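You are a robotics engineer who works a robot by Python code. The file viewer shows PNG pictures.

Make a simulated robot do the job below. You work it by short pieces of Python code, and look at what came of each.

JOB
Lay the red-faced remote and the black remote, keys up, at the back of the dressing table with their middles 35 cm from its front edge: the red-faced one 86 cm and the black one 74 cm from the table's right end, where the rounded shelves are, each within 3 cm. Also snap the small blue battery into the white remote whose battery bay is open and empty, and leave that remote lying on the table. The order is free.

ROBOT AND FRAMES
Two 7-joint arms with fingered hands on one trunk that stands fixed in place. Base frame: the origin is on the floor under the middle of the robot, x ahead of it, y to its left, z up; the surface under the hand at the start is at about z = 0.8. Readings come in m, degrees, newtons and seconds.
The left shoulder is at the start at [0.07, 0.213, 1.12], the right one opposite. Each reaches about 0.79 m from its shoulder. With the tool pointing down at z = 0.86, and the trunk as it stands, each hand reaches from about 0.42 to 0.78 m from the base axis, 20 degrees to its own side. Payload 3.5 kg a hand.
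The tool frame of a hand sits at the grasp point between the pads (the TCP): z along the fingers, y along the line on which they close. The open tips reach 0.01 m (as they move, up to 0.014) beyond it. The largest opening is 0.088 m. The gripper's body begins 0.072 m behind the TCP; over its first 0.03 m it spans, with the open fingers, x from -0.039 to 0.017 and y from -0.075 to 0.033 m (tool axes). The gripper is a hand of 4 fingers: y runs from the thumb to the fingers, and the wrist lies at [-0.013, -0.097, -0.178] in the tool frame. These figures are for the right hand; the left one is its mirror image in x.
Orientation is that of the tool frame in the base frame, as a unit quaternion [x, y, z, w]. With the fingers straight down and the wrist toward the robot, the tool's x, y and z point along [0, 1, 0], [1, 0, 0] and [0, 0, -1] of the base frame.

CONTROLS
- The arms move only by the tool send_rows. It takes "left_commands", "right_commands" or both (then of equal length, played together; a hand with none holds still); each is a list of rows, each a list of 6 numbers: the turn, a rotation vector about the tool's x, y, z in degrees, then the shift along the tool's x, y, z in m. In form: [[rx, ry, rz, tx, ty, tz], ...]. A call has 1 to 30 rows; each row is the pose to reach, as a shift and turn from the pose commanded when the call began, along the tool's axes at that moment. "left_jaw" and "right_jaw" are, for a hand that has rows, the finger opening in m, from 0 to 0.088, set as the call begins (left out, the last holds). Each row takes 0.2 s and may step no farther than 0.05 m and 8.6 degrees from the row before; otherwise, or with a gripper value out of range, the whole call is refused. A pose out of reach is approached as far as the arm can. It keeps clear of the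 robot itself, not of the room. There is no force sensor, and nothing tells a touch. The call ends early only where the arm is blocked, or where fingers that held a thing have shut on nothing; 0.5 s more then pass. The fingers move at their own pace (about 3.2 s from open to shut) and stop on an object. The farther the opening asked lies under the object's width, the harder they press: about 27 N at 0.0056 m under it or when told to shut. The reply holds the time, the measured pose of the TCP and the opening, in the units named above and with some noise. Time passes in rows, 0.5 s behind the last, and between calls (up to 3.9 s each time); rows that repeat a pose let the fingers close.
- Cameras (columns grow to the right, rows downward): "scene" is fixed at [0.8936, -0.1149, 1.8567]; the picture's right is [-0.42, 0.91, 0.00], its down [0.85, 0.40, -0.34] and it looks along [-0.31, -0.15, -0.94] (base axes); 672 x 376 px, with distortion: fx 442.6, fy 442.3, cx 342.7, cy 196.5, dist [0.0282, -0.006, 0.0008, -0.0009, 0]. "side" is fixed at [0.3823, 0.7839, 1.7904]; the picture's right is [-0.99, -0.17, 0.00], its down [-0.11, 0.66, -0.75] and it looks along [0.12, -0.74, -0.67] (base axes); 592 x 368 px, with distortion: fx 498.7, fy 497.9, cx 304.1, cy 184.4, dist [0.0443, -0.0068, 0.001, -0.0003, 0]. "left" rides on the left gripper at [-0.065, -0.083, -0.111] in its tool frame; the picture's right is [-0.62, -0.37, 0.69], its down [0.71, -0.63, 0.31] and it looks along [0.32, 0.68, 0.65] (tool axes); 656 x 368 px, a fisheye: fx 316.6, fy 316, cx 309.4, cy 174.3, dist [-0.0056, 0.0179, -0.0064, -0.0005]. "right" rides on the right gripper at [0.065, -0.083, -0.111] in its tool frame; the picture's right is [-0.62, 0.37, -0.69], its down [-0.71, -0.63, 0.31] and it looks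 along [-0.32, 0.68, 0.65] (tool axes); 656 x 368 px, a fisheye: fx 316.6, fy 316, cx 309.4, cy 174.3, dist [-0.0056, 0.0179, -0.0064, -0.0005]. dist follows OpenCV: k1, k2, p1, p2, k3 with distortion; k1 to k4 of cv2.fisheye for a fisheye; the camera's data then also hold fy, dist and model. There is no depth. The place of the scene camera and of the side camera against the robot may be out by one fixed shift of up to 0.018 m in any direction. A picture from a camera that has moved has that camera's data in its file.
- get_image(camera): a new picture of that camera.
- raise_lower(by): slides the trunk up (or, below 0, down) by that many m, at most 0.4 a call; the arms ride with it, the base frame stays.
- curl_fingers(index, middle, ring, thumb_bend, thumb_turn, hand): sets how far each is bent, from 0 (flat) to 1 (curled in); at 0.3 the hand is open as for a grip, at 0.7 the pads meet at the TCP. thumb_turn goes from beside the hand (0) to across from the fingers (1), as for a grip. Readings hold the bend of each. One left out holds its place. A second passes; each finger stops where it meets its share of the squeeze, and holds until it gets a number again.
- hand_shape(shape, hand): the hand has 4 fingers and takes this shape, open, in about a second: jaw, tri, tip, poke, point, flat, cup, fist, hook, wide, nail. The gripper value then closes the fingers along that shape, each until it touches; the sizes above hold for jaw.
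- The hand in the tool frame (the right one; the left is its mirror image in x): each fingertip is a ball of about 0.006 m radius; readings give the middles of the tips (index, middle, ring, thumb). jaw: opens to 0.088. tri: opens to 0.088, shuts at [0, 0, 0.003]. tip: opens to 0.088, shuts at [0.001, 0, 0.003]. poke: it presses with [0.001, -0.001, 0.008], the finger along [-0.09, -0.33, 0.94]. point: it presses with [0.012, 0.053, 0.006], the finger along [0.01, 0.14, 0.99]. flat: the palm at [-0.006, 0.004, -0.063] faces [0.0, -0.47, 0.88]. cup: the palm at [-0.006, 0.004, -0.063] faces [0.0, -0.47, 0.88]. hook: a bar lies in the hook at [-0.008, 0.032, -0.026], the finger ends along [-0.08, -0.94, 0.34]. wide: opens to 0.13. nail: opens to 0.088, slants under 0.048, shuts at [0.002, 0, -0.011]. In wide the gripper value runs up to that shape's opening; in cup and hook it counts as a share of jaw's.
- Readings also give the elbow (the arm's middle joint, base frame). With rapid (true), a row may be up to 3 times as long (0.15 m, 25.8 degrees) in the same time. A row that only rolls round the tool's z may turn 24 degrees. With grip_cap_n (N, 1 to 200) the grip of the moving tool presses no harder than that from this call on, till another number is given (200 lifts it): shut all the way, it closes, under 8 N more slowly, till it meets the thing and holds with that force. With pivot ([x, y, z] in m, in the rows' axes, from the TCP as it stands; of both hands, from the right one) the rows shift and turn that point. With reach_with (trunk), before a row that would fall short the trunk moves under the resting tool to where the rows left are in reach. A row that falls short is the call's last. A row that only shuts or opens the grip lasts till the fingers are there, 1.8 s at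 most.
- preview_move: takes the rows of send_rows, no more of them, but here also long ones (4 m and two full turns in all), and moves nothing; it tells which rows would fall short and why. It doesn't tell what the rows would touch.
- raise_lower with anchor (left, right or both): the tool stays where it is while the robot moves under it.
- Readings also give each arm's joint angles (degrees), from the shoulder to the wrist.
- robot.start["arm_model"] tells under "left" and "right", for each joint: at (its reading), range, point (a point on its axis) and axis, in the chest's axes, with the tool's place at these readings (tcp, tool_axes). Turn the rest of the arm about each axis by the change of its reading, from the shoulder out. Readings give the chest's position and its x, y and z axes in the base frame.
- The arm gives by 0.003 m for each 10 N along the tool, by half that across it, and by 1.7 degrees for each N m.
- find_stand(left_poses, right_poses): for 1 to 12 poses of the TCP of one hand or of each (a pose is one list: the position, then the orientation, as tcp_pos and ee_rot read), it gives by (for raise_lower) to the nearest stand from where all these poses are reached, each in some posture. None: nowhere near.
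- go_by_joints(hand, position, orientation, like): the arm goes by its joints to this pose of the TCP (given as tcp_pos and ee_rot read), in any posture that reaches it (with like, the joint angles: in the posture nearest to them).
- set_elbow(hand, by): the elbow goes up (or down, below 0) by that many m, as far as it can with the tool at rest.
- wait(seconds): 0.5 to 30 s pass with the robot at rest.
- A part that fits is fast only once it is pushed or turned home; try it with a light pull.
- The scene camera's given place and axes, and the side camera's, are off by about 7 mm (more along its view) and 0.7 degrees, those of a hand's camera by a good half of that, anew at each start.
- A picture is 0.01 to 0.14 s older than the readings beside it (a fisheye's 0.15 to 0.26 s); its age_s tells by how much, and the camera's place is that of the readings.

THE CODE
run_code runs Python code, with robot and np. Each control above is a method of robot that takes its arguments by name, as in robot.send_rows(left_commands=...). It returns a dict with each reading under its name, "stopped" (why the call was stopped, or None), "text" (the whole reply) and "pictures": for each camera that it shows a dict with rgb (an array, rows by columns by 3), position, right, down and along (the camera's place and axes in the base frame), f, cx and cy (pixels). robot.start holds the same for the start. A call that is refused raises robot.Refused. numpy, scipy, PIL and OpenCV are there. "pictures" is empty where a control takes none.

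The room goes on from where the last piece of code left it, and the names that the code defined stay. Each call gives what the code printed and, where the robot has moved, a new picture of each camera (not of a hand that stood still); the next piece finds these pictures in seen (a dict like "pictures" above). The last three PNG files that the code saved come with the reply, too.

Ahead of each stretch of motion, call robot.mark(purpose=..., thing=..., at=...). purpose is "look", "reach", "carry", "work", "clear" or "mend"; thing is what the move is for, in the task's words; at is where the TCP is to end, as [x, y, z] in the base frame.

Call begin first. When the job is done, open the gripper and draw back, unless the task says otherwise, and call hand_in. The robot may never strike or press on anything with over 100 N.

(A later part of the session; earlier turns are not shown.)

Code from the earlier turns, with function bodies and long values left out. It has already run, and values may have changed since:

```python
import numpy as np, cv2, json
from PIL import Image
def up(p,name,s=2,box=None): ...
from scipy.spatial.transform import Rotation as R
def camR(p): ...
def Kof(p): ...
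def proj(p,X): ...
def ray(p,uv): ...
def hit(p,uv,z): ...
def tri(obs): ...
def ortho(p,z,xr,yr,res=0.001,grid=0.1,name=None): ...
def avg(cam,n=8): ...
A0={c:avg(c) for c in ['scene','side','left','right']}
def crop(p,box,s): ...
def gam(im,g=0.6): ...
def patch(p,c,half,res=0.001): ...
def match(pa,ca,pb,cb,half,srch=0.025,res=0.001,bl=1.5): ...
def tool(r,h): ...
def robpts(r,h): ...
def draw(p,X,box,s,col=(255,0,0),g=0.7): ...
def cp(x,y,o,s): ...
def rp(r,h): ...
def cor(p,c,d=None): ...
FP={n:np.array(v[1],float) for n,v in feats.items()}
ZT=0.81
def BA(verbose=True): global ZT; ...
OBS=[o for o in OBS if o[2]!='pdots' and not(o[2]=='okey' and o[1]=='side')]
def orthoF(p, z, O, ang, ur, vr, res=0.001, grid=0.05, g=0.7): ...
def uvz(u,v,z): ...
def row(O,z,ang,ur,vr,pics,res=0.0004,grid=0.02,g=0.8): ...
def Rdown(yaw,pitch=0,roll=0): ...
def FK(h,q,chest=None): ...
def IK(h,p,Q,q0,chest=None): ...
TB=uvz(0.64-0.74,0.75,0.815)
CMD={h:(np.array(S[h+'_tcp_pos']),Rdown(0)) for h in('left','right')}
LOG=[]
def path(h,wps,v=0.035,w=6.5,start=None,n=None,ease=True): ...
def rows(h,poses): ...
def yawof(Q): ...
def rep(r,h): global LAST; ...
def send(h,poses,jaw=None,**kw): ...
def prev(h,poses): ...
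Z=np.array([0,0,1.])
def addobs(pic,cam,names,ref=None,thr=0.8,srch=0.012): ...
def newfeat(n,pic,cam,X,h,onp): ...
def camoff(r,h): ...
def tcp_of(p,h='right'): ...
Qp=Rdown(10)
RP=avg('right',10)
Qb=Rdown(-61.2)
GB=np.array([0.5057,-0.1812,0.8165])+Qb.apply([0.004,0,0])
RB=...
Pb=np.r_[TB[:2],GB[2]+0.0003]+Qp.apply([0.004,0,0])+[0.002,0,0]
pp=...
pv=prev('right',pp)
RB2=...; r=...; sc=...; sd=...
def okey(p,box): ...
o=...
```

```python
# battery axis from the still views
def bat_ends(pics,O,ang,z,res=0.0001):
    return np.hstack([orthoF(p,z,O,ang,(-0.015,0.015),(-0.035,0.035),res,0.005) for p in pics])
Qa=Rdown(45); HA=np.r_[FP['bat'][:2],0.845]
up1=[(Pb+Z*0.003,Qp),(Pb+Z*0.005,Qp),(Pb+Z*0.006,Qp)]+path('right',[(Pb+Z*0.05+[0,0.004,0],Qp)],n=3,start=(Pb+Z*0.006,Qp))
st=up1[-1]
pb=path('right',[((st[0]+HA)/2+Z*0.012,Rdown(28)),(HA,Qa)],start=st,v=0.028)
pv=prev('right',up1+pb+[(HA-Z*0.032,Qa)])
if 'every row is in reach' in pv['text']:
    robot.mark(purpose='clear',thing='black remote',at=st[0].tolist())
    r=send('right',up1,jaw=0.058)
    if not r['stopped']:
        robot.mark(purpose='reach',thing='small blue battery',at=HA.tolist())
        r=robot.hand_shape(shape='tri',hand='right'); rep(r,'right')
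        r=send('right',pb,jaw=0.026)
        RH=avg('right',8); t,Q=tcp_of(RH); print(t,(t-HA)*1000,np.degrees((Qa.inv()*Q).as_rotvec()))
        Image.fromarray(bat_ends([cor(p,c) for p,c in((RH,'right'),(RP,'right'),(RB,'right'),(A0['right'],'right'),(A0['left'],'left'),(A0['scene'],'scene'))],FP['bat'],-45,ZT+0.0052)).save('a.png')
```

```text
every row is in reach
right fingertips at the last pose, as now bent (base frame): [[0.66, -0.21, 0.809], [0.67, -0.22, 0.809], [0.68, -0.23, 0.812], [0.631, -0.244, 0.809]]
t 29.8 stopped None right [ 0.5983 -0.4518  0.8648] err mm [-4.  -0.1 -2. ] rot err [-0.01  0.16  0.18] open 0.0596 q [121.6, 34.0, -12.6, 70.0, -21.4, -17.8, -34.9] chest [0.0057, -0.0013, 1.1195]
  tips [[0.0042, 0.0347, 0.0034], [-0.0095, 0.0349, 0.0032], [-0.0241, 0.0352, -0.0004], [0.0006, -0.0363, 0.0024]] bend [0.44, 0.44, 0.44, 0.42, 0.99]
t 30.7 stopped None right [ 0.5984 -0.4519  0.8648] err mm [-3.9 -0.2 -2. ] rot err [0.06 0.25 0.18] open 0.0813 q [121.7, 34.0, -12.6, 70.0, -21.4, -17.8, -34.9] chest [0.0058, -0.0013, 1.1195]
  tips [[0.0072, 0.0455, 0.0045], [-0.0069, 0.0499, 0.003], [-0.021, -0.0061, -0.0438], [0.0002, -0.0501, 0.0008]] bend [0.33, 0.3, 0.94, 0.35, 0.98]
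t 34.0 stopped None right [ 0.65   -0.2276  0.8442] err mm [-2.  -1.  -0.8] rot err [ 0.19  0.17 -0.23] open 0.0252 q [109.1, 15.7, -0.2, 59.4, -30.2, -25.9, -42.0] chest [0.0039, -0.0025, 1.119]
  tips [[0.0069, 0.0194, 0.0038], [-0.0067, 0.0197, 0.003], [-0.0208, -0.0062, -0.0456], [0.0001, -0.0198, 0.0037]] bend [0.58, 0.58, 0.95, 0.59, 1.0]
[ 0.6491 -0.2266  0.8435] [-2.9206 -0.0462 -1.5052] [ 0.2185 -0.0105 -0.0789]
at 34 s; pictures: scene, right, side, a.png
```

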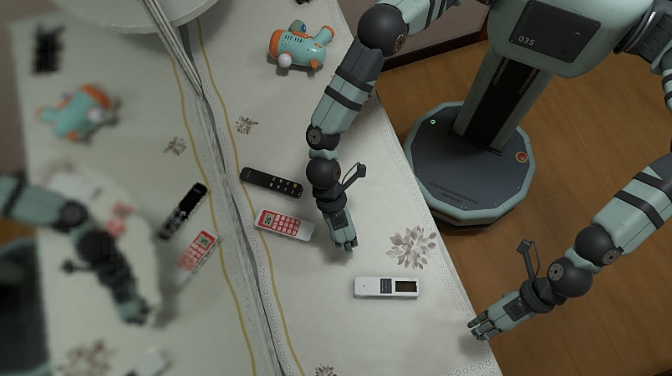

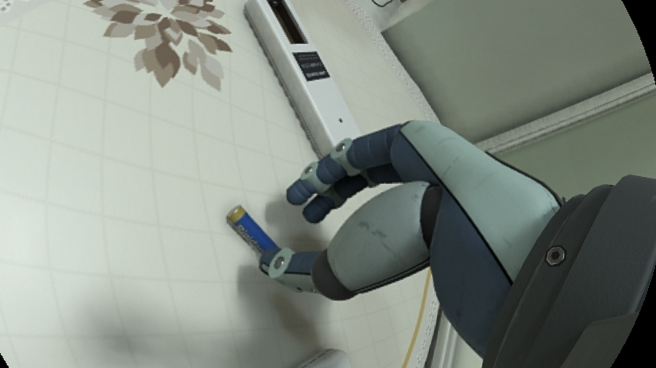

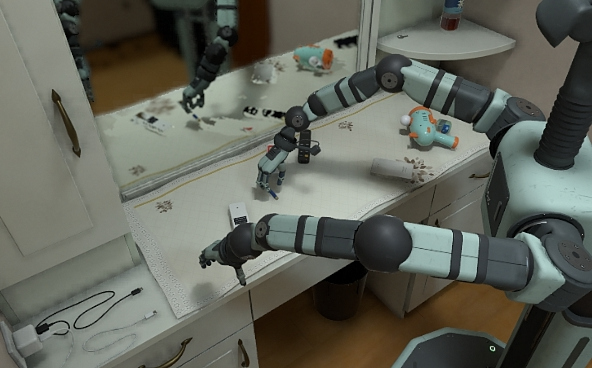

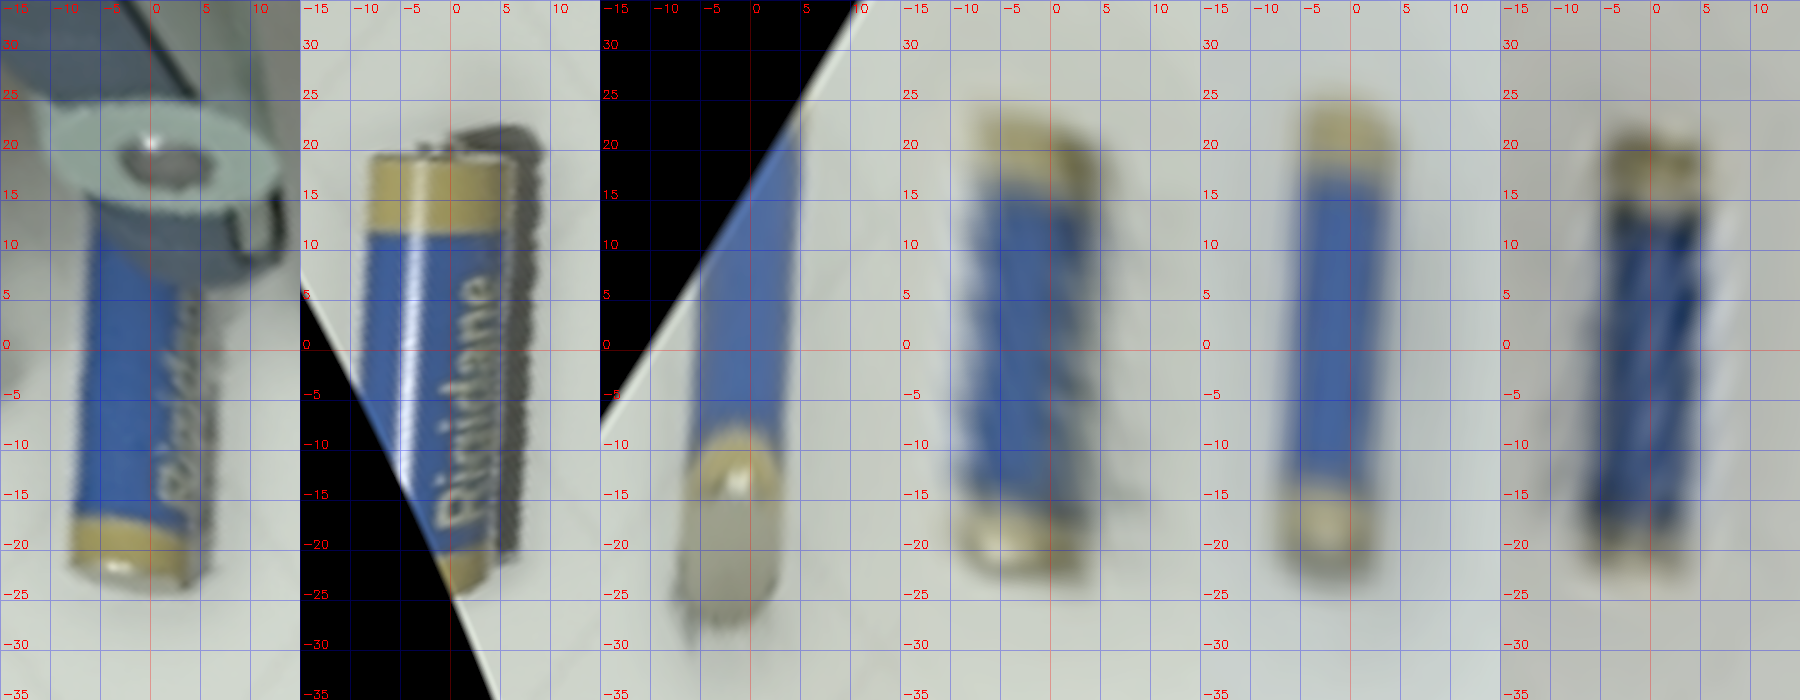

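```python
RHr=r
addobs(RB,'right',['f1a','f1b','f1c'],ref='left',thr=0.8)
newfeat('g1',RH,'right',[0.630,-0.105,ZT],0.014,1); addobs(RB,'right',['g1']); addobs(A0['left'],'left',['g1']); addobs(A0['right'],'right',['g1']); addobs(A0['scene'],'scene',['g1'])
newfeat('g2',RH,'right',[0.598,-0.120,ZT],0.016,1); addobs(RB,'right',['g2']); addobs(A0['left'],'left',['g2']); addobs(A0['right'],'right',['g2']); addobs(A0['scene'],'scene',['g2'])
newfeat('g3',RH,'right',[0.568,-0.108,ZT],0.012,1); addobs(RB,'right',['g3']); addobs(A0['left'],'left',['g3']); addobs(A0['right'],'right',['g3'])
OBS.append((RB,'right','okey',okey(RB,(185,125,230,165)),1.0))
BA(False)
t,Q=tcp_of(RH); X=t+Q.apply(np.array(RHr['right_fingertips']))
im=draw(cor(RH,'right'),X,(210,130,370,310),7)
for x in X:
    u=proj(cor(RH,'right'),x)[0]; d=np.linalg.norm(x-cor(RH,'right')['position']); cv2.circle(im,(int((u[0]-210+.5)*7),int((u[1]-130+.5)*7)),int(0.006/d*316*7),(255,255,0),1)
Image.fromarray(im).save('b.png')
Image.fromarray(bat_ends([cor(p,c) for p,c in((RH,'right'),(RP,'right'),(RB,'right'),(A0['right'],'right'),(A0['left'],'left'),(A0['scene'],'scene'))],(0.6525,-0.2257),-48,ZT+0.0052)).save('a.png')
```

```text
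f1a right 0.0 [-1.2  0.8]
f1b right 0.98 [-0.3  0.5]
f1c right 0.0 [-0.8  0.5]
g1 right 0.96 [ 1.5 -0.7]
g1 left 0.97 [ 1.9 -0.8]
g1 right 0.96 [ 1.8 -0.5]
g1 scene 0.97 [ 1.7 -0.4]
g2 right 0.99 [ 1.3 -0.7]
g2 left 0.99 [ 1.7 -1.3]
g2 right 0.77 [3.3 0.7]
g2 scene 0.98 [ 1.4 -1.1]
g3 right 0.99 [ 1.2 -0.2]
g3 left 0.98 [ 2.1 -0.5]
g3 right 0.98 [1.6 0.3]
cost 18.263140666177176 204 ZT 0.8040375241638282 0.0006288378238772485
scene [-0.3008 -0.897  -0.2586] [ 9.9572 -1.527  10.1634]
side [-0.0216 -0.0403  0.4444] [-6.586  12.0073  2.2543]
left [-0.548  -0.1135 -0.0272] [ 1.31   -0.0366 -3.2433]
right [-0.1758 -0.2978 -0.2346] [ 2.5109  0.3974 -1.5016]
at 34 s; pictures: b.png, a.png
```

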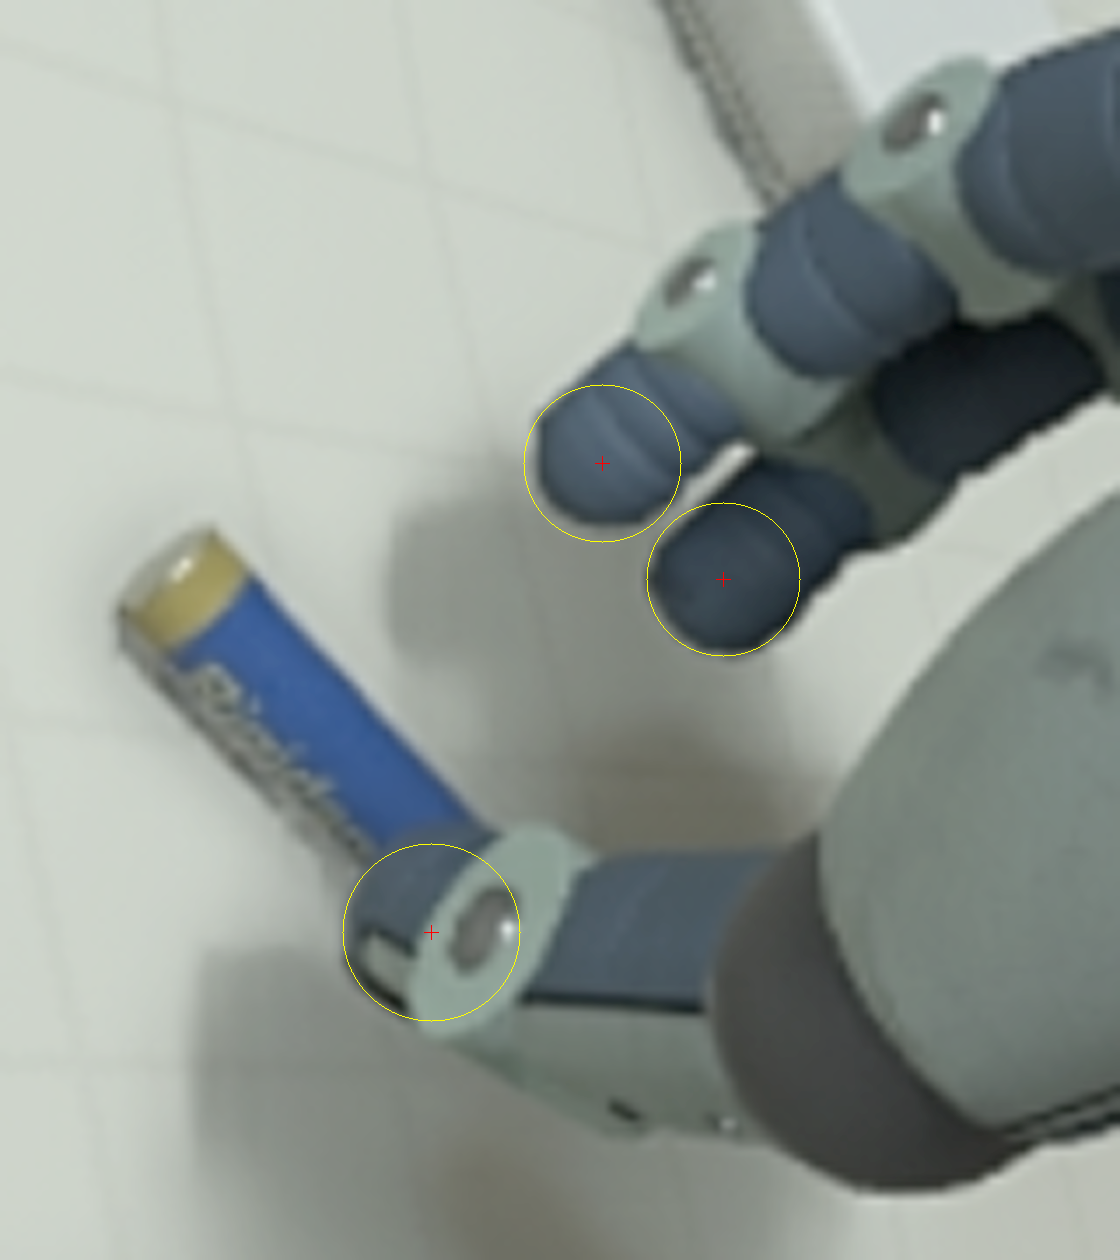

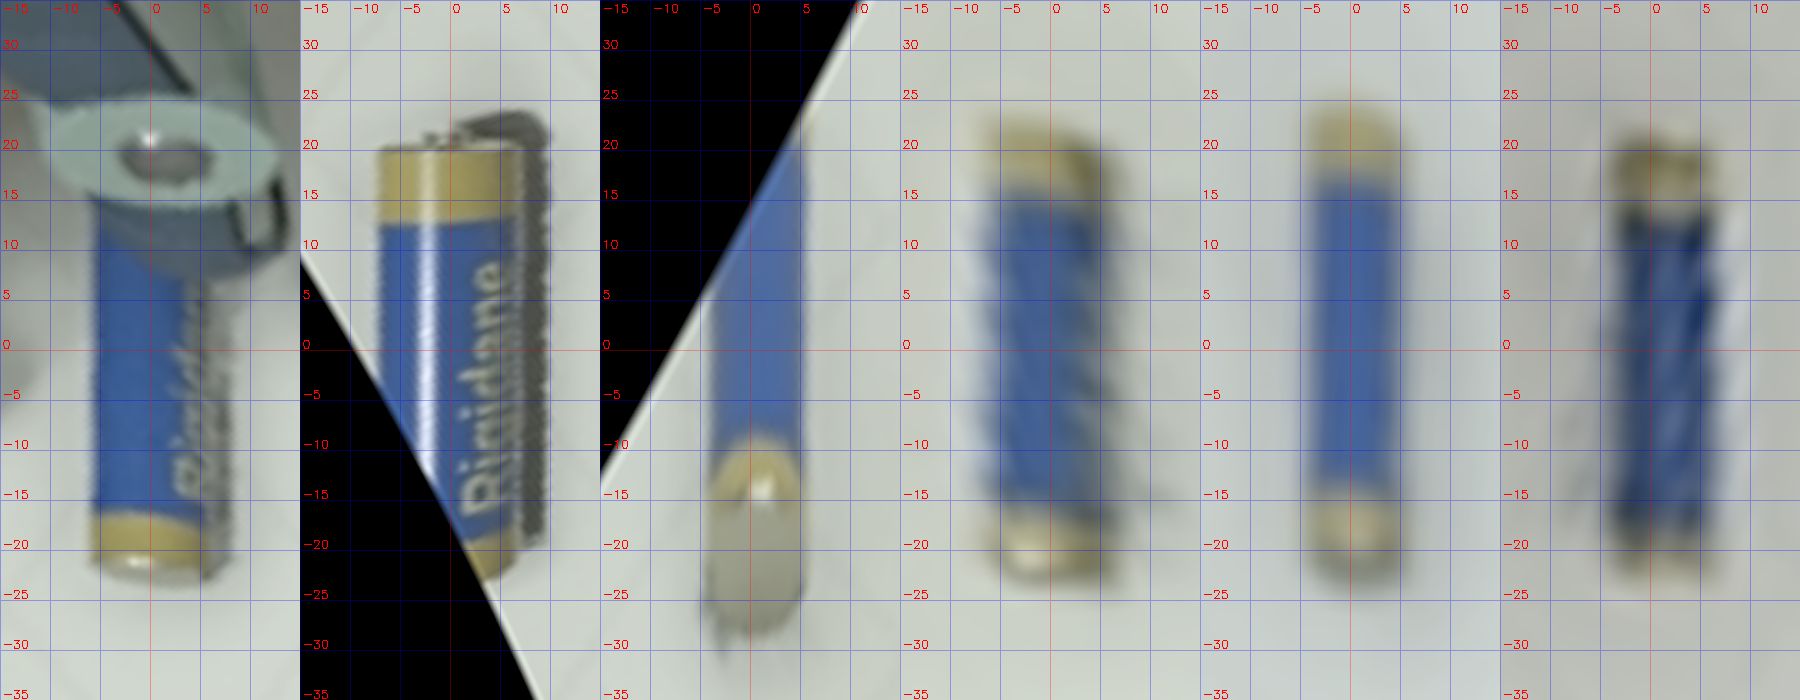

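```python
def actual(r,p):
    t,Q=tcp_of(p); t2,Q2=tool(r,'right'); return 0.75*t+0.25*t2,Q*R.from_rotvec(0.25*(Q.inv()*Q2).as_rotvec())
CMD['right']=actual(RHr,RH)
Qa=Rdown(42); GA=np.array([0.6524,-0.2259,0.8143])
robot.mark(purpose='reach',thing='small blue battery',at=GA.tolist())
r=send('right',path('right',[(GA+Z*0.014,Qa),(GA,Qa)],n=5))
RG2=avg('right',6); t,Q=tcp_of(RG2); print(t,(t-GA)*1000,np.degrees((Qa.inv()*Q).as_rotvec()))
def cyl(p,c,ax,box,s,im,rad=0.005,hl=0.0213,col=(255,0,0)):
    ax=np.array(ax,float); a=np.cross(ax,Z); a/=np.linalg.norm(a); b=np.cross(ax,a); th=np.linspace(0,2*np.pi,40)
    P=[]
    for e in(-hl,hl):
        X=np.array(c)+e*ax+rad*(np.outer(np.cos(th),a)+np.outer(np.sin(th),b)); u=((proj(p,X)-box[:2]+.5)*s).astype(np.int32); P.append(u); cv2.polylines(im,[u],True,col,1)
    cv2.polylines(im,[cv2.convexHull(np.vstack(P))],True,col,1); return im
box=np.array((200,140,360,300)); im=gam(crop(RG2,box,7),0.7).copy()
cyl(cor(RG2,'right'),[0.6525,-0.2257,ZT+0.005],Qa.apply([1,0,0]),box,7,im); Image.fromarray(im).save('a.png')
```

```text
t 35.5 stopped None right [ 0.6523 -0.227   0.8161] err mm [-0.1 -1.1  1.8] rot err [-0.12  0.3  -0.1 ] open 0.0252 q [105.4, 15.4, 0.6, 58.1, -28.5, -22.3, -40.9] chest [0.004, -0.0024, 1.119]
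  tips [[0.0069, 0.0194, 0.0038], [-0.0067, 0.0197, 0.003], [-0.0208, -0.0062, -0.0456], [0.0001, -0.0198, 0.0037]] bend [0.58, 0.58, 0.95, 0.59, 1.0]
[ 0.6507 -0.228   0.8171] [-1.662  -2.1438  2.8433] [0.0726 0.0452 0.0266]
at 35 s; pictures: scene, right, side, a.png
```

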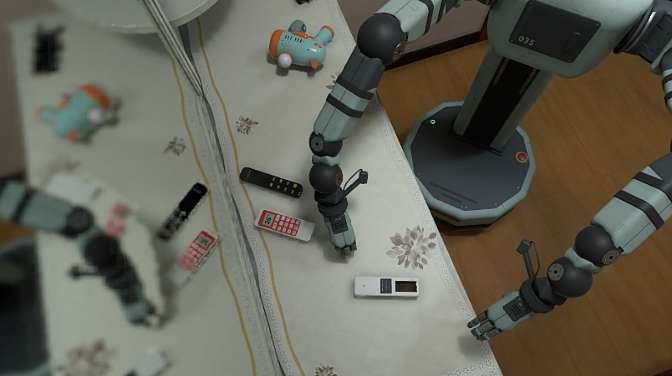

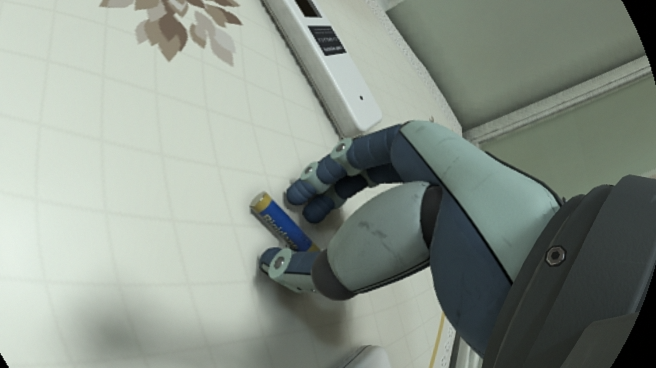

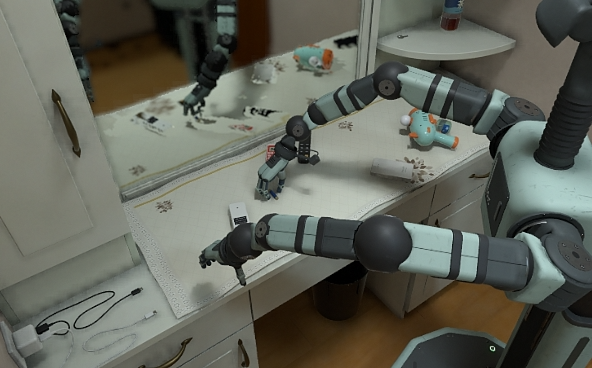

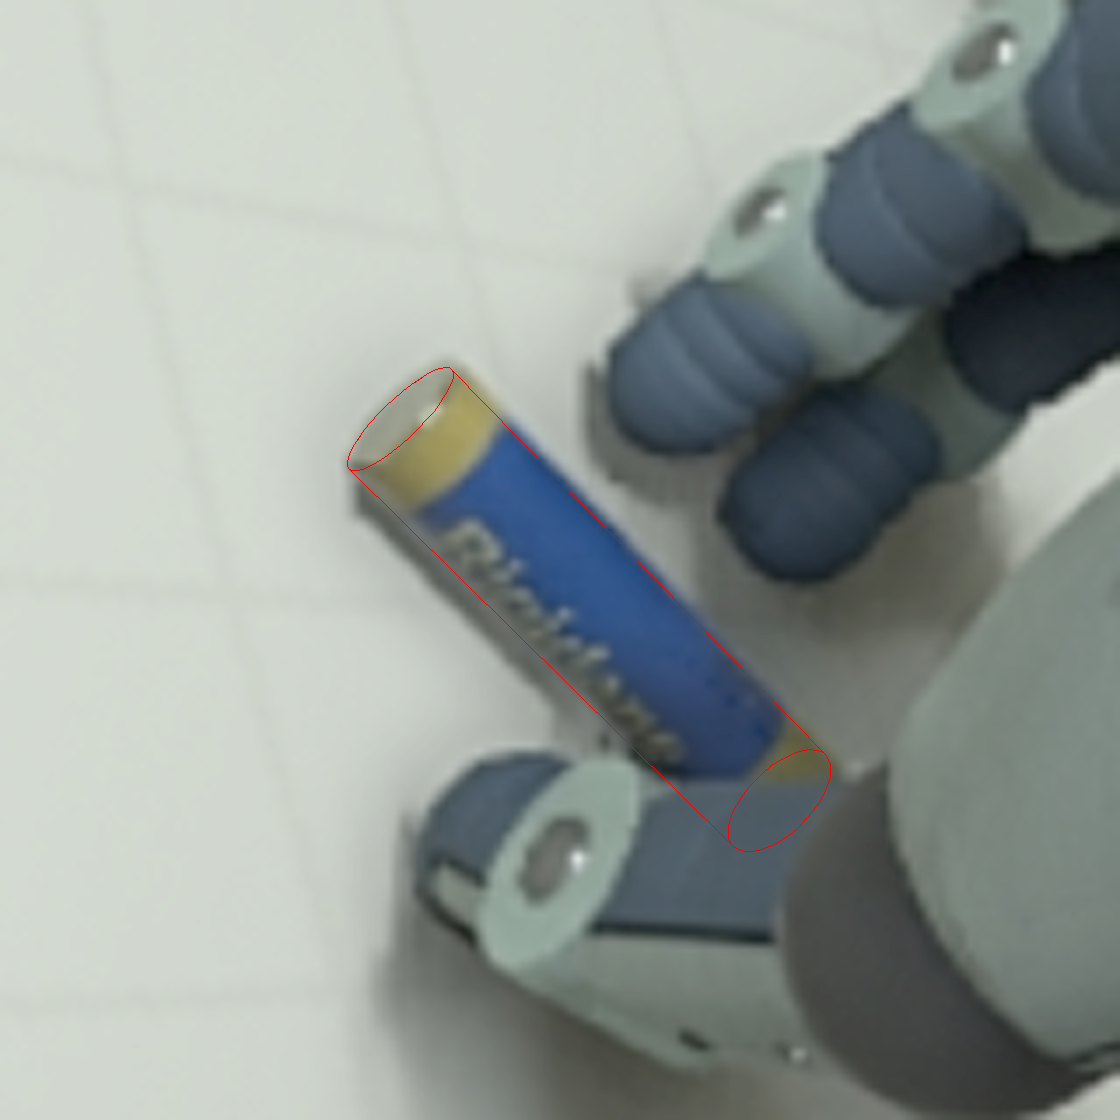

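```python
CMD['right']=actual(r,RG2)
r=send('right',[(GA+[0.0002,0.0003,0],Qa)]*2,jaw=0.019)
RG3=avg('right',6); t,Q=tcp_of(RG3); print(t,(t-GA)*1000,np.degrees((Qa.inv()*Q).as_rotvec()))
im=gam(crop(RG3,box,7),0.7).copy()
cyl(cor(RG3,'right'),[0.6525,-0.2257,ZT+0.005],Qa.apply([1,0,0]),box,7,im); Image.fromarray(im).save('a.png')
```

```text
t 36.4 stopped None right [ 0.6542 -0.2244  0.8133] err mm [ 1.6  1.2 -1. ] rot err [-0.12  0.3  -0.1 ] open 0.0178 q [104.5, 15.2, 1.0, 57.0, -28.4, -22.5, -40.7] chest [0.0038, -0.0024, 1.1189]
  tips [[0.0062, 0.0115, 0.0012], [-0.0072, 0.0129, 0.0023], [-0.0209, -0.0054, -0.0493], [0.0012, -0.0067, 0.0004]] bend [0.66, 0.66, 0.97, 0.65, 1.0]
[ 0.6537 -0.2247  0.8124] [ 1.2947  1.2233 -1.8758] [-0.1184  0.131  -0.026 ]
at 36 s; pictures: scene, right, side, a.png
```

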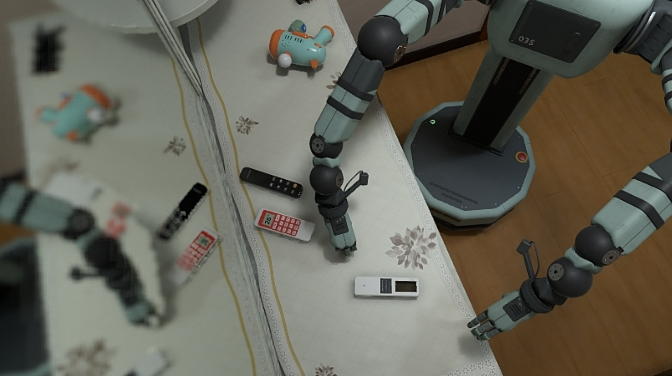

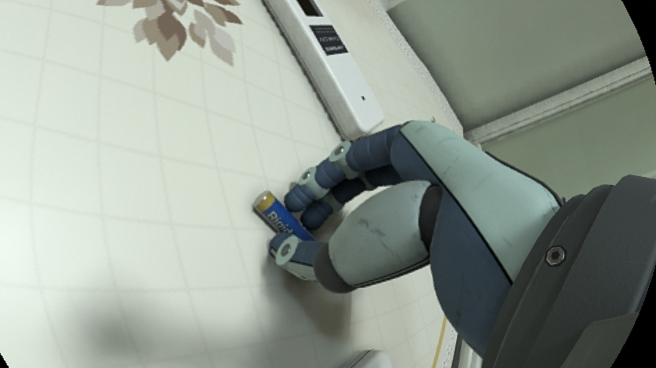

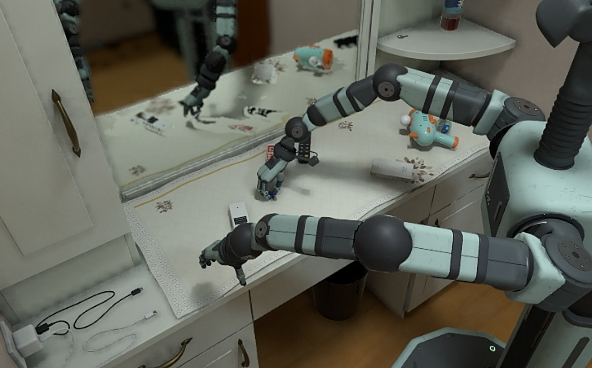

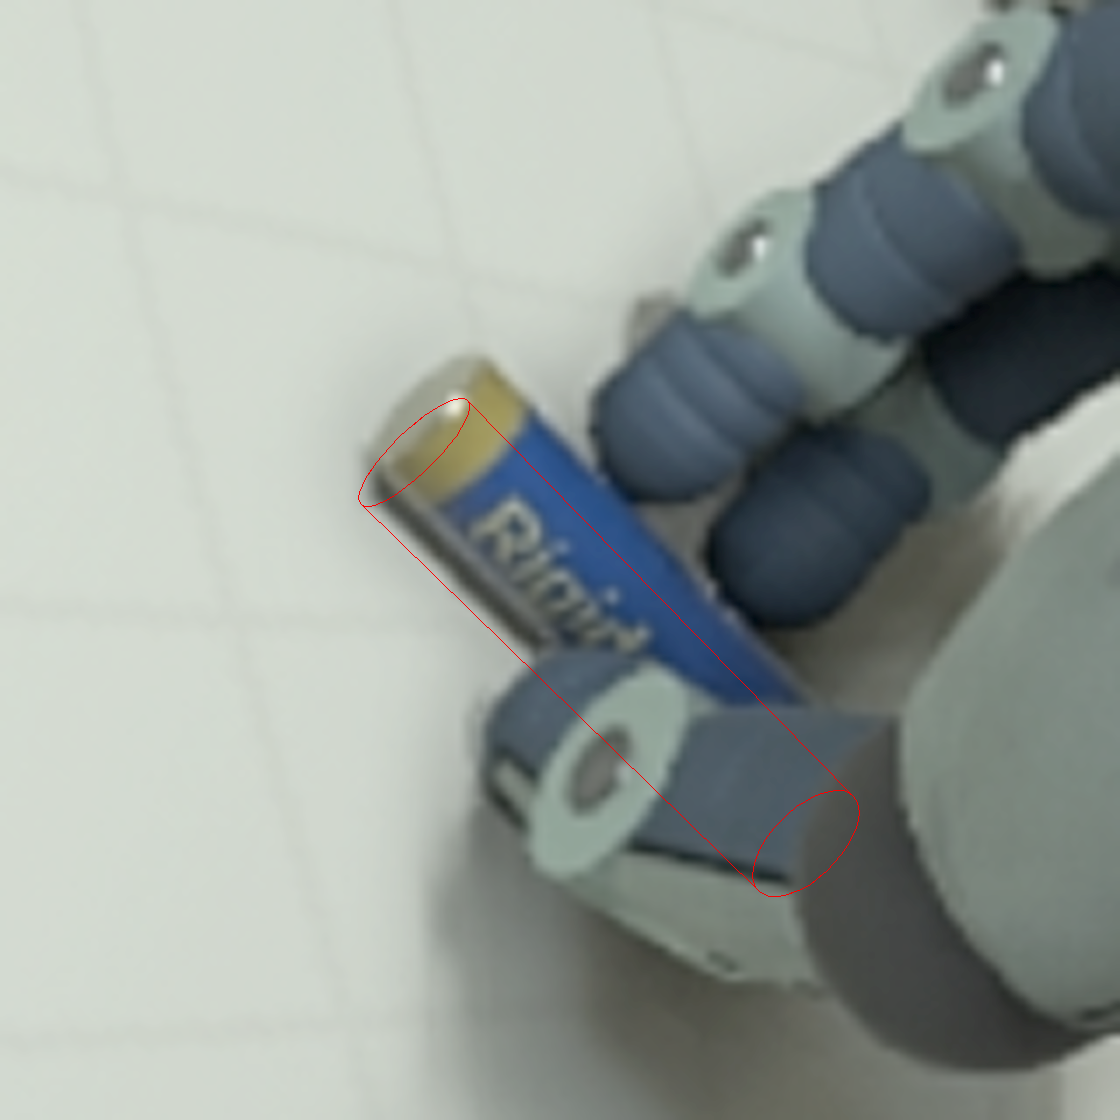

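```python
RG4=avg('right',6); t,Q=tcp_of(RG4); print(t,(t-GA)*1000,np.degrees((Qa.inv()*Q).as_rotvec()),RG4['age_s'])
def tipsdraw(p,tips,box,s,im):
    t,Q=tcp_of(p); pc=cor(p,'right')
    for x in t+Q.apply(np.array(tips)):
        u=proj(pc,x)[0]; d=np.linalg.norm(x-pc['position']); cv2.circle(im,(int((u[0]-box[0]+.5)*s),int((u[1]-box[1]+.5)*s)),int(0.0055/d*316*s),(255,255,0),1)
    return im
im=gam(crop(RG4,box,7),0.7).copy(); tipsdraw(RG4,r['right_fingertips'],box,7,im)
cyl(cor(RG4,'right'),np.array([0.6525,-0.2257,ZT+0.005])+Qa.apply([0,0.003,0]),Qa.apply([1,0,0]),box,7,im); Image.fromarray(im).save('a.png')
sd=avg('side',2); Image.fromarray(gam(crop(sd,(245,160,300,210),16),0.6)).save('b.png')
print(r['text'])
```

```text
[ 0.6537 -0.2247  0.8124] [ 1.2947  1.2233 -1.8758] [-0.1184  0.131  -0.026 ] 0.192
time: 36.4
left_tcp_pos: [0.6806, 0.1211, 0.8906]
left_ee_rot: [0.867, 0.499, 0.002, 0.0]
left_opening: 0.0877
left_shape: jaw
left_bend: [0.3, 0.3, 0.3, 0.3, 0.97]
left_fingertips: [[-0.0052, 0.0488, 0.0013], [0.009, 0.0498, 0.0034], [0.0232, 0.0489, 0.0005], [-0.0001, -0.0495, 0.0008]]
left_joint angles: [110.6, 13.8, 36.6, 62.4, 17.2, -18.8, -50.1]
left_elbow: [0.3503, 0.2701, 1.1996]
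right_tcp_pos: [0.6542, -0.2244, 0.8133]
right_ee_rot: [0.406, 0.914, 0.002, -0.002]
right_opening: 0.0178
right_shape: tri
right_bend: [0.66, 0.66, 0.97, 0.65, 1.0]
right_fingertips: [[0.0062, 0.0115, 0.0012], [-0.0072, 0.0129, 0.0023], [-0.0209, -0.0054, -0.0493], [0.0012, -0.0067, 0.0004]]
right_joint angles: [104.5, 15.2, 1.0, 57.0, -28.4, -22.5, -40.7]
right_elbow: [0.354, -0.2903, 1.1622]
right joints allow a turn about the tool's z of: [110.0, -20.0]
trunk travel left (down, up): [-0.684, 0.156]
chest position: [0.0038, -0.0024, 1.1189]
chest axes: [[1.0, 0.0, -0.0043], [0.0, 1.0, 0.0004], [0.0043, -0.0004, 1.0]]
at 36 s; pictures: a.png, b.png
```

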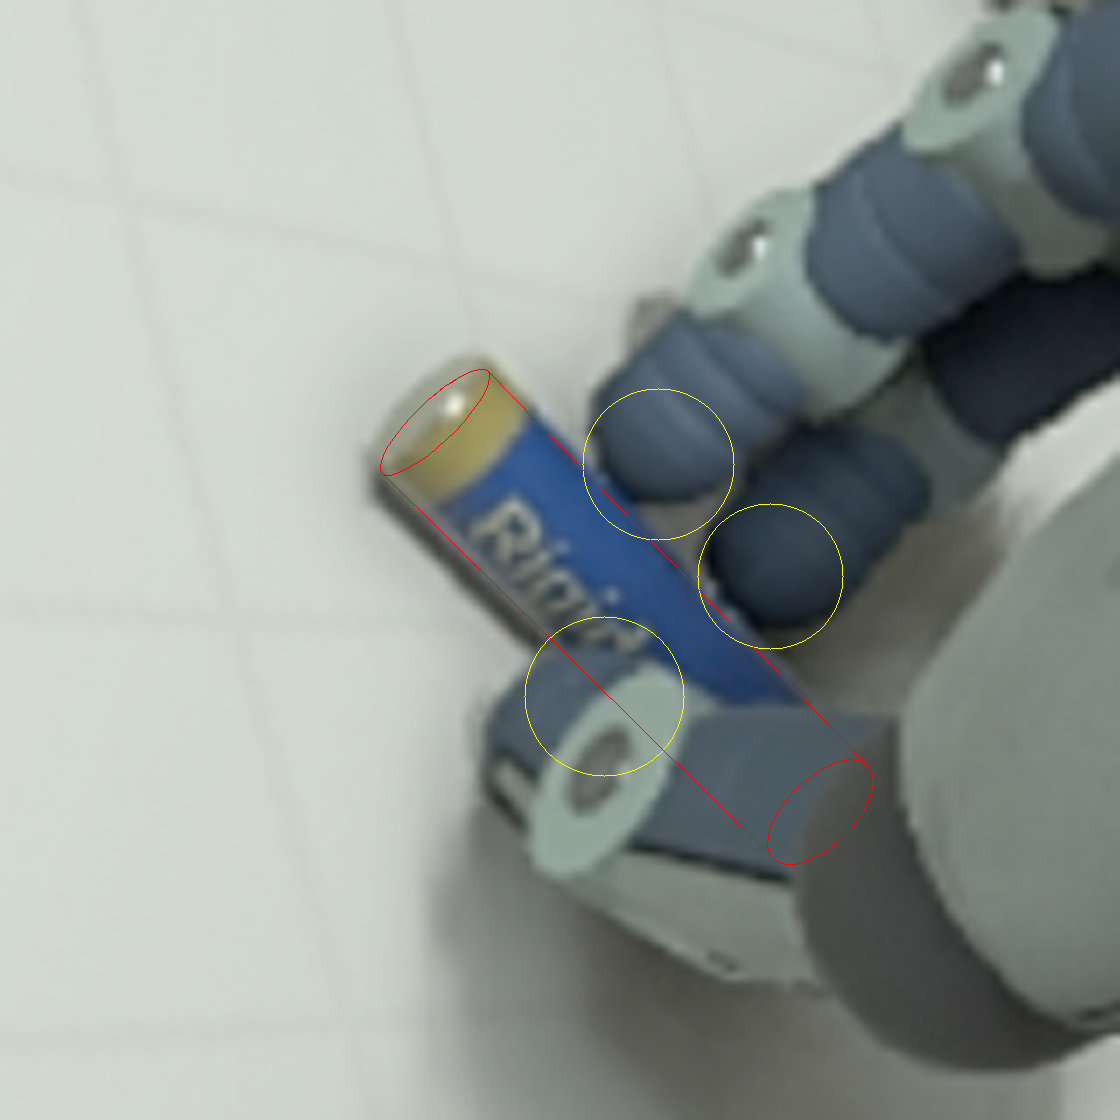

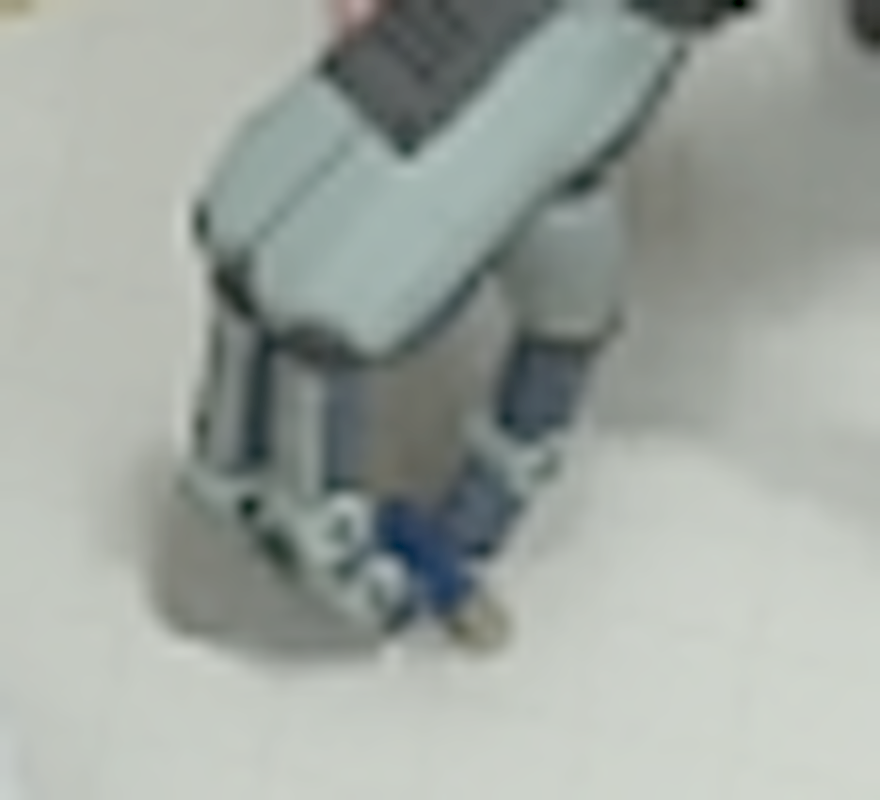

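```python
P=CMD['right'][0]+Z*0.001
r=send('right',[(P,Qa)]*4,jaw=0.0,grip_cap_n=6)
RG5=avg('right',6); t,Q=tcp_of(RG5); print(t,np.degrees((Qa.inv()*Q).as_rotvec()),RG5['age_s'])
im=gam(crop(RG5,box,7),0.7).copy(); tipsdraw(RG5,r['right_fingertips'],box,7,im)
cyl(cor(RG5,'right'),np.array([0.6525,-0.2257,ZT+0.005])+Qa.apply([0,0.003,0]),Qa.apply([1,0,0]),box,7,im); Image.fromarray(im).save('a.png')
sd=avg('side',2); Image.fromarray(gam(crop(sd,(245,160,300,210),16),0.6)).save('b.png')
```

```text
t 37.9 stopped None right [ 0.6531 -0.2255  0.8136] err mm [ 0.5  0.1 -1.7] rot err [-0.12  0.3  -0.1 ] open 0.0108 q [104.7, 15.2, 1.0, 57.2, -28.4, -22.5, -40.7] chest [0.0039, -0.0023, 1.119]
  tips [[0.007, 0.0101, 0.0035], [-0.0077, 0.0108, 0.0022], [-0.0221, -0.0037, -0.0547], [0.0, -0.0084, 0.0015]] bend [0.66, 0.66, 1.0, 0.66, 1.0]
[ 0.6521 -0.2242  0.8144] [-0.0187  0.1836 -0.0443] 0.191
at 38 s; pictures: scene, right, side, a.png, b.png
```

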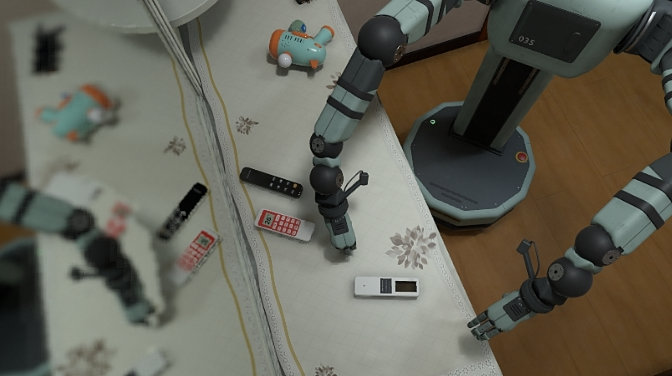

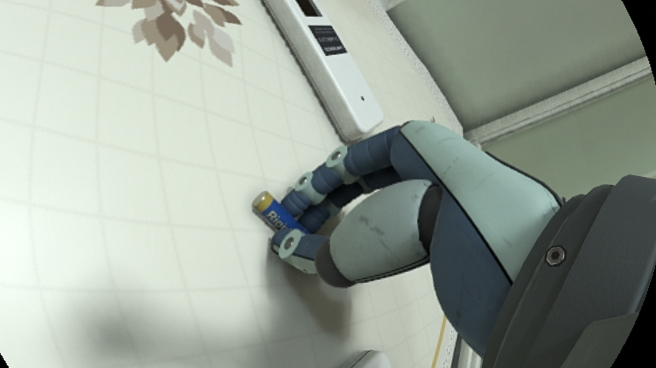

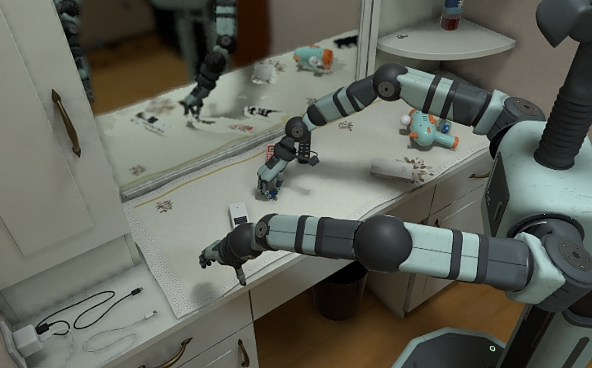

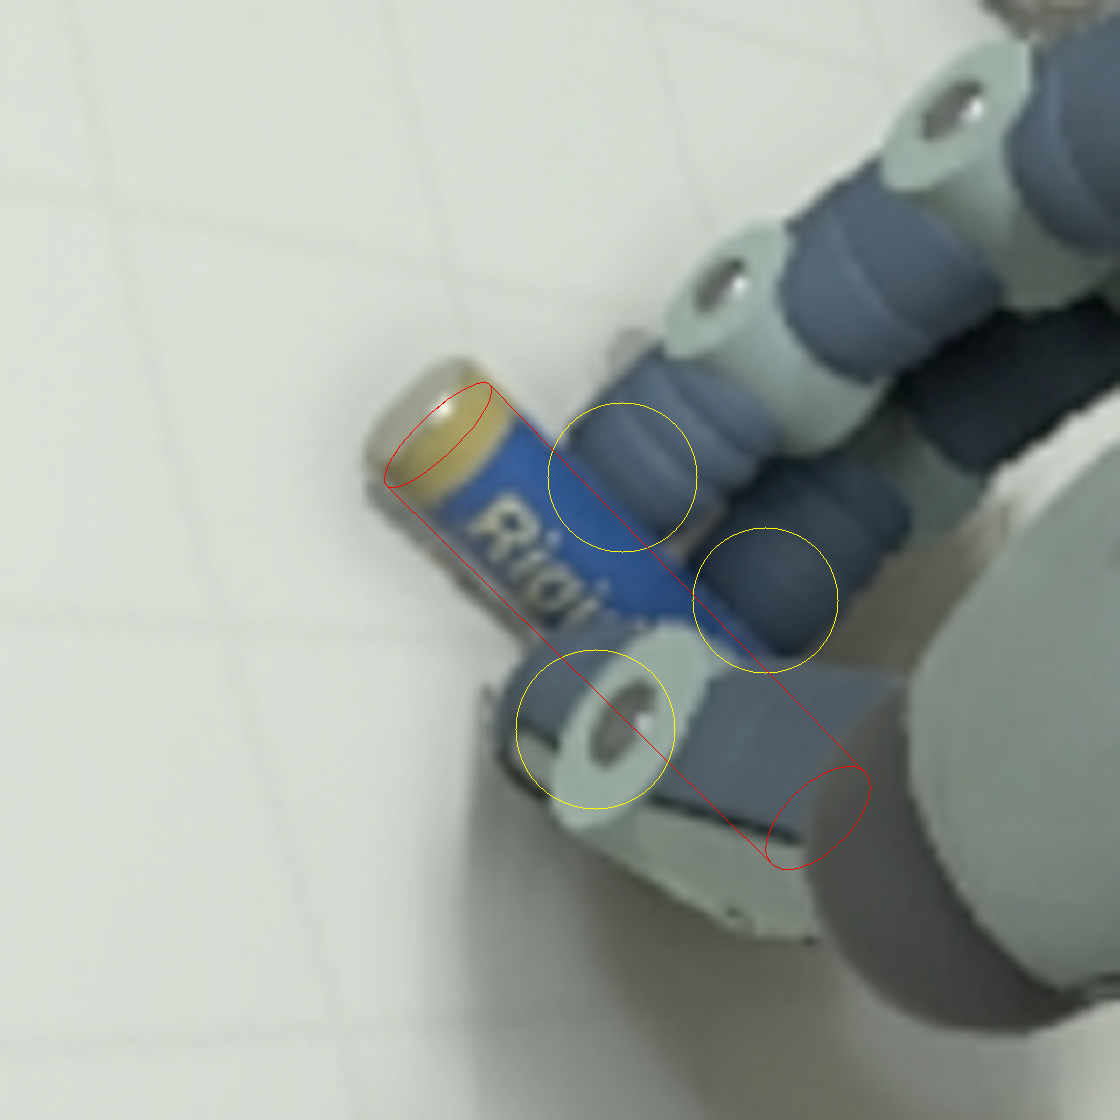

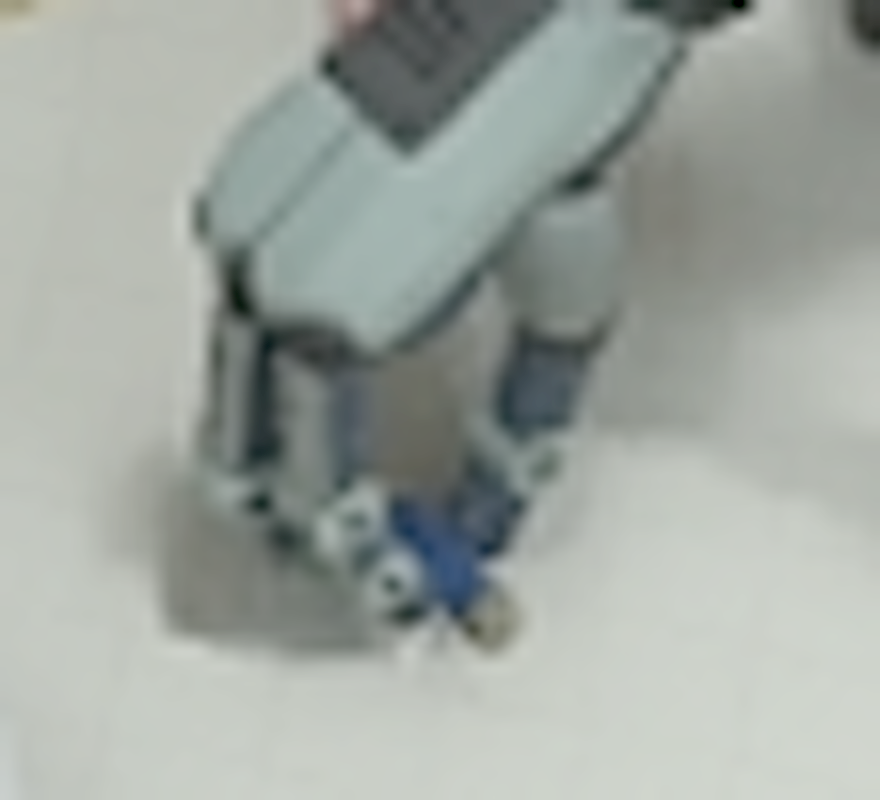

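```python
sc=avg('scene',2); lf=avg('left',8)
BO=np.array([0.6947,-0.0548,0.8252]); BA_=-65.3
Image.fromarray(row(BO,BO[2],BA_,(-0.025,0.025),(-0.04,0.07),[cor(sc,'scene'),cor(lf,'left'),cor(RH,'right'),cor(RG5,'right')],res=0.000125,grid=0.005,g=0.6)).save('a.png')
```

```text
at 38 s; pictures: a.png
```

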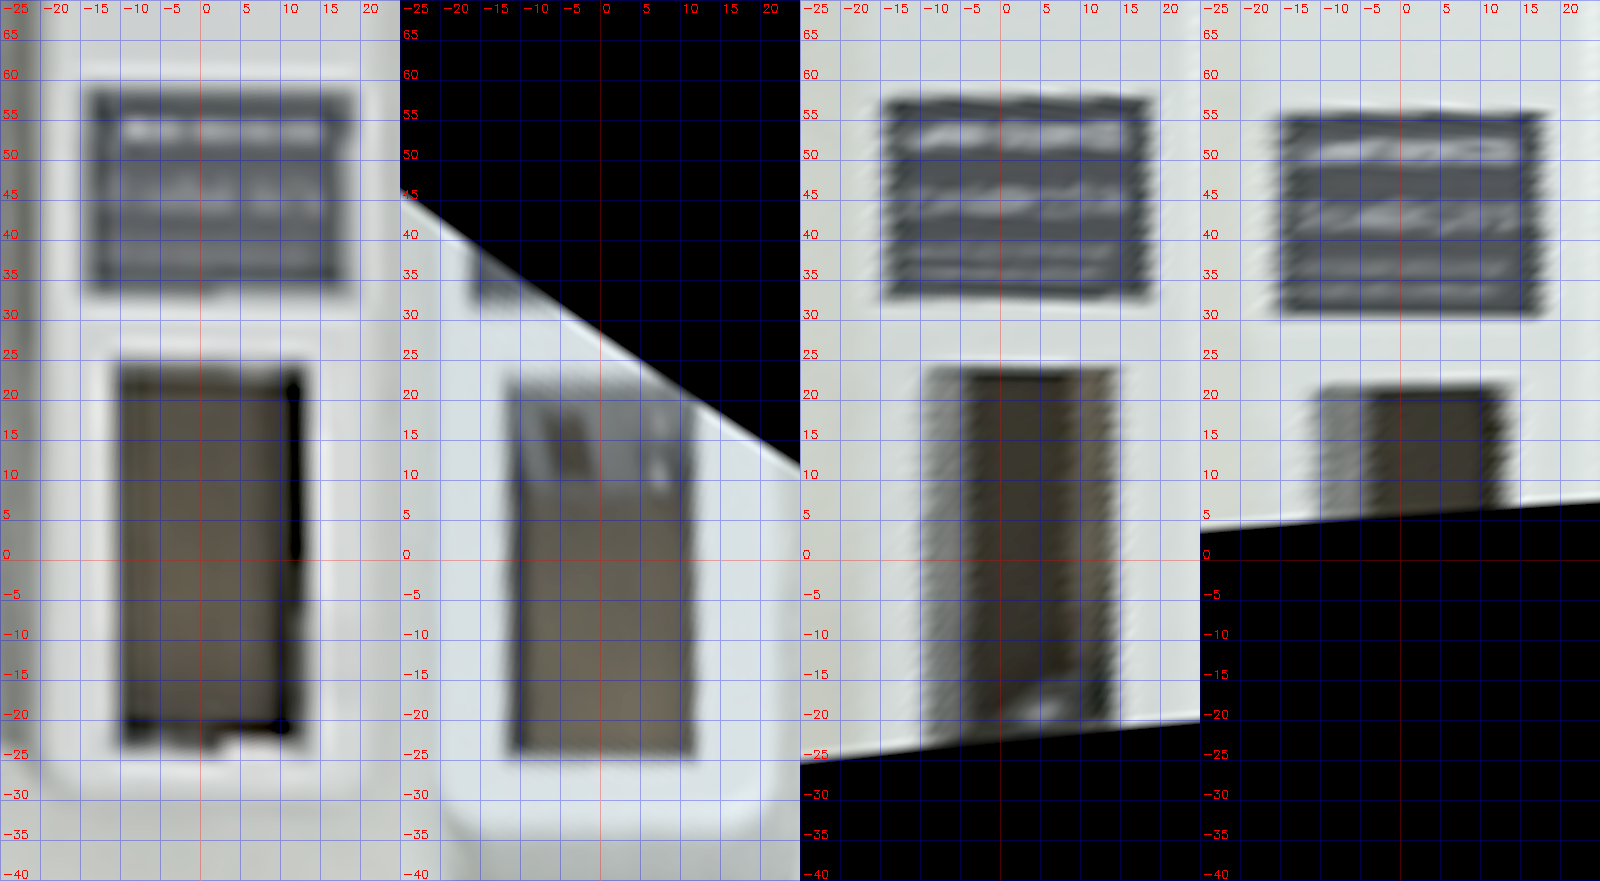

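```python
Qs=Rdown(24.4); bev=-Qs.apply([1,0,0]); beu=-Qs.apply([0,1,0])
BO=np.array([0.6947,-0.0548,0.8252])+0.0008*beu-0.0005*bev; BA_=-65.6
SL=BO-0.00575*beu
HS=np.r_[SL[:2],0.842]-Qs.apply([0.0007,0.001,0])
P=CMD['right'][0]
pp=path('right',[(P+Z*0.012,Qa),(P+Z*0.035+[0.002,0.015,0],Rdown(40)),(HS+Z*0.014+[-0.003,-0.018,0],Rdown(26)),(HS+Z*0.003,Qs)],v=0.016)+[(HS+Z*0.0007,Qs),(HS,Qs)]
print([round(p[2],4) for p,_ in pp])
pv=prev('right',pp)
if 'every row is in reach' in pv['text']:
    robot.mark(purpose='carry',thing='small blue battery',at=HS.tolist())
    r=send('right',pp)
def bayrect(p,box,s,im,O=None,col=(0,255,0)):
    O=BO if O is None else O
    X=np.array([O+a*0.012*beu+b*0.02375*bev for a,b in((-1,-1),(1,-1),(1,1),(-1,1))]); cv2.polylines(im,[((proj(p,X)-box[:2]+.5)*s).astype(np.int32)],True,col,1); return im
def view(n=6,boxr=(190,130,370,310),boxl=(400,0,490,70),ov=True):
    global VR,VL
    VR=avg('right',n); VL=avg('left',n); t,Q=tcp_of(VR); print('cam tcp',t,np.round(np.degrees((Qs.inv()*Q).as_rotvec()),2))
    a=gam(crop(VR,boxr,7),0.6).copy(); b=gam(crop(VL,boxl,14),0.6).copy()
    if ov: bayrect(cor(VR,'right'),np.array(boxr),7,a); bayrect(cor(VL,'left'),np.array(boxl),14,b)
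    Image.fromarray(a).save('a.png'); Image.fromarray(b).save('b.png')
view()
```

```text
[np.float64(0.8176), np.float64(0.8244), np.float64(0.8356), np.float64(0.8488), np.float64(0.8512), np.float64(0.8524), np.float64(0.8534), np.float64(0.8542), np.float64(0.8548), np.float64(0.8553), np.float64(0.8556), np.float64(0.8559), np.float64(0.856), np.float64(0.8559), np.float64(0.8509), np.float64(0.8464), np.float64(0.845), np.float64(0.8427), np.float64(0.842)]
every row is in reach
right fingertips at the last pose, as now bent (base frame): [[0.706, -0.041, 0.837], [0.713, -0.054, 0.838], [0.705, -0.073, 0.895], [0.693, -0.055, 0.839]]
t 42.5 stopped None right [ 0.6993 -0.0539  0.8402] err mm [ 0.9 -0.5 -1.8] rot err [-0.35  0.09 -0.1 ] open 0.0108 q [103.8, -7.4, 9.3, 48.5, -3.4, -19.2, -15.4] chest [0.0053, -0.0004, 1.1199]
  tips [[0.007, 0.0101, 0.0035], [-0.0077, 0.0108, 0.0022], [-0.0221, -0.0037, -0.0547], [0.0, -0.0084, 0.0015]] bend [0.67, 0.67, 1.0, 0.66, 1.0]
cam tcp [ 0.6982 -0.0537  0.8406] [-0.07 -0.11 -0.03]
at 43 s; pictures: scene, right, side, a.png, b.png
```

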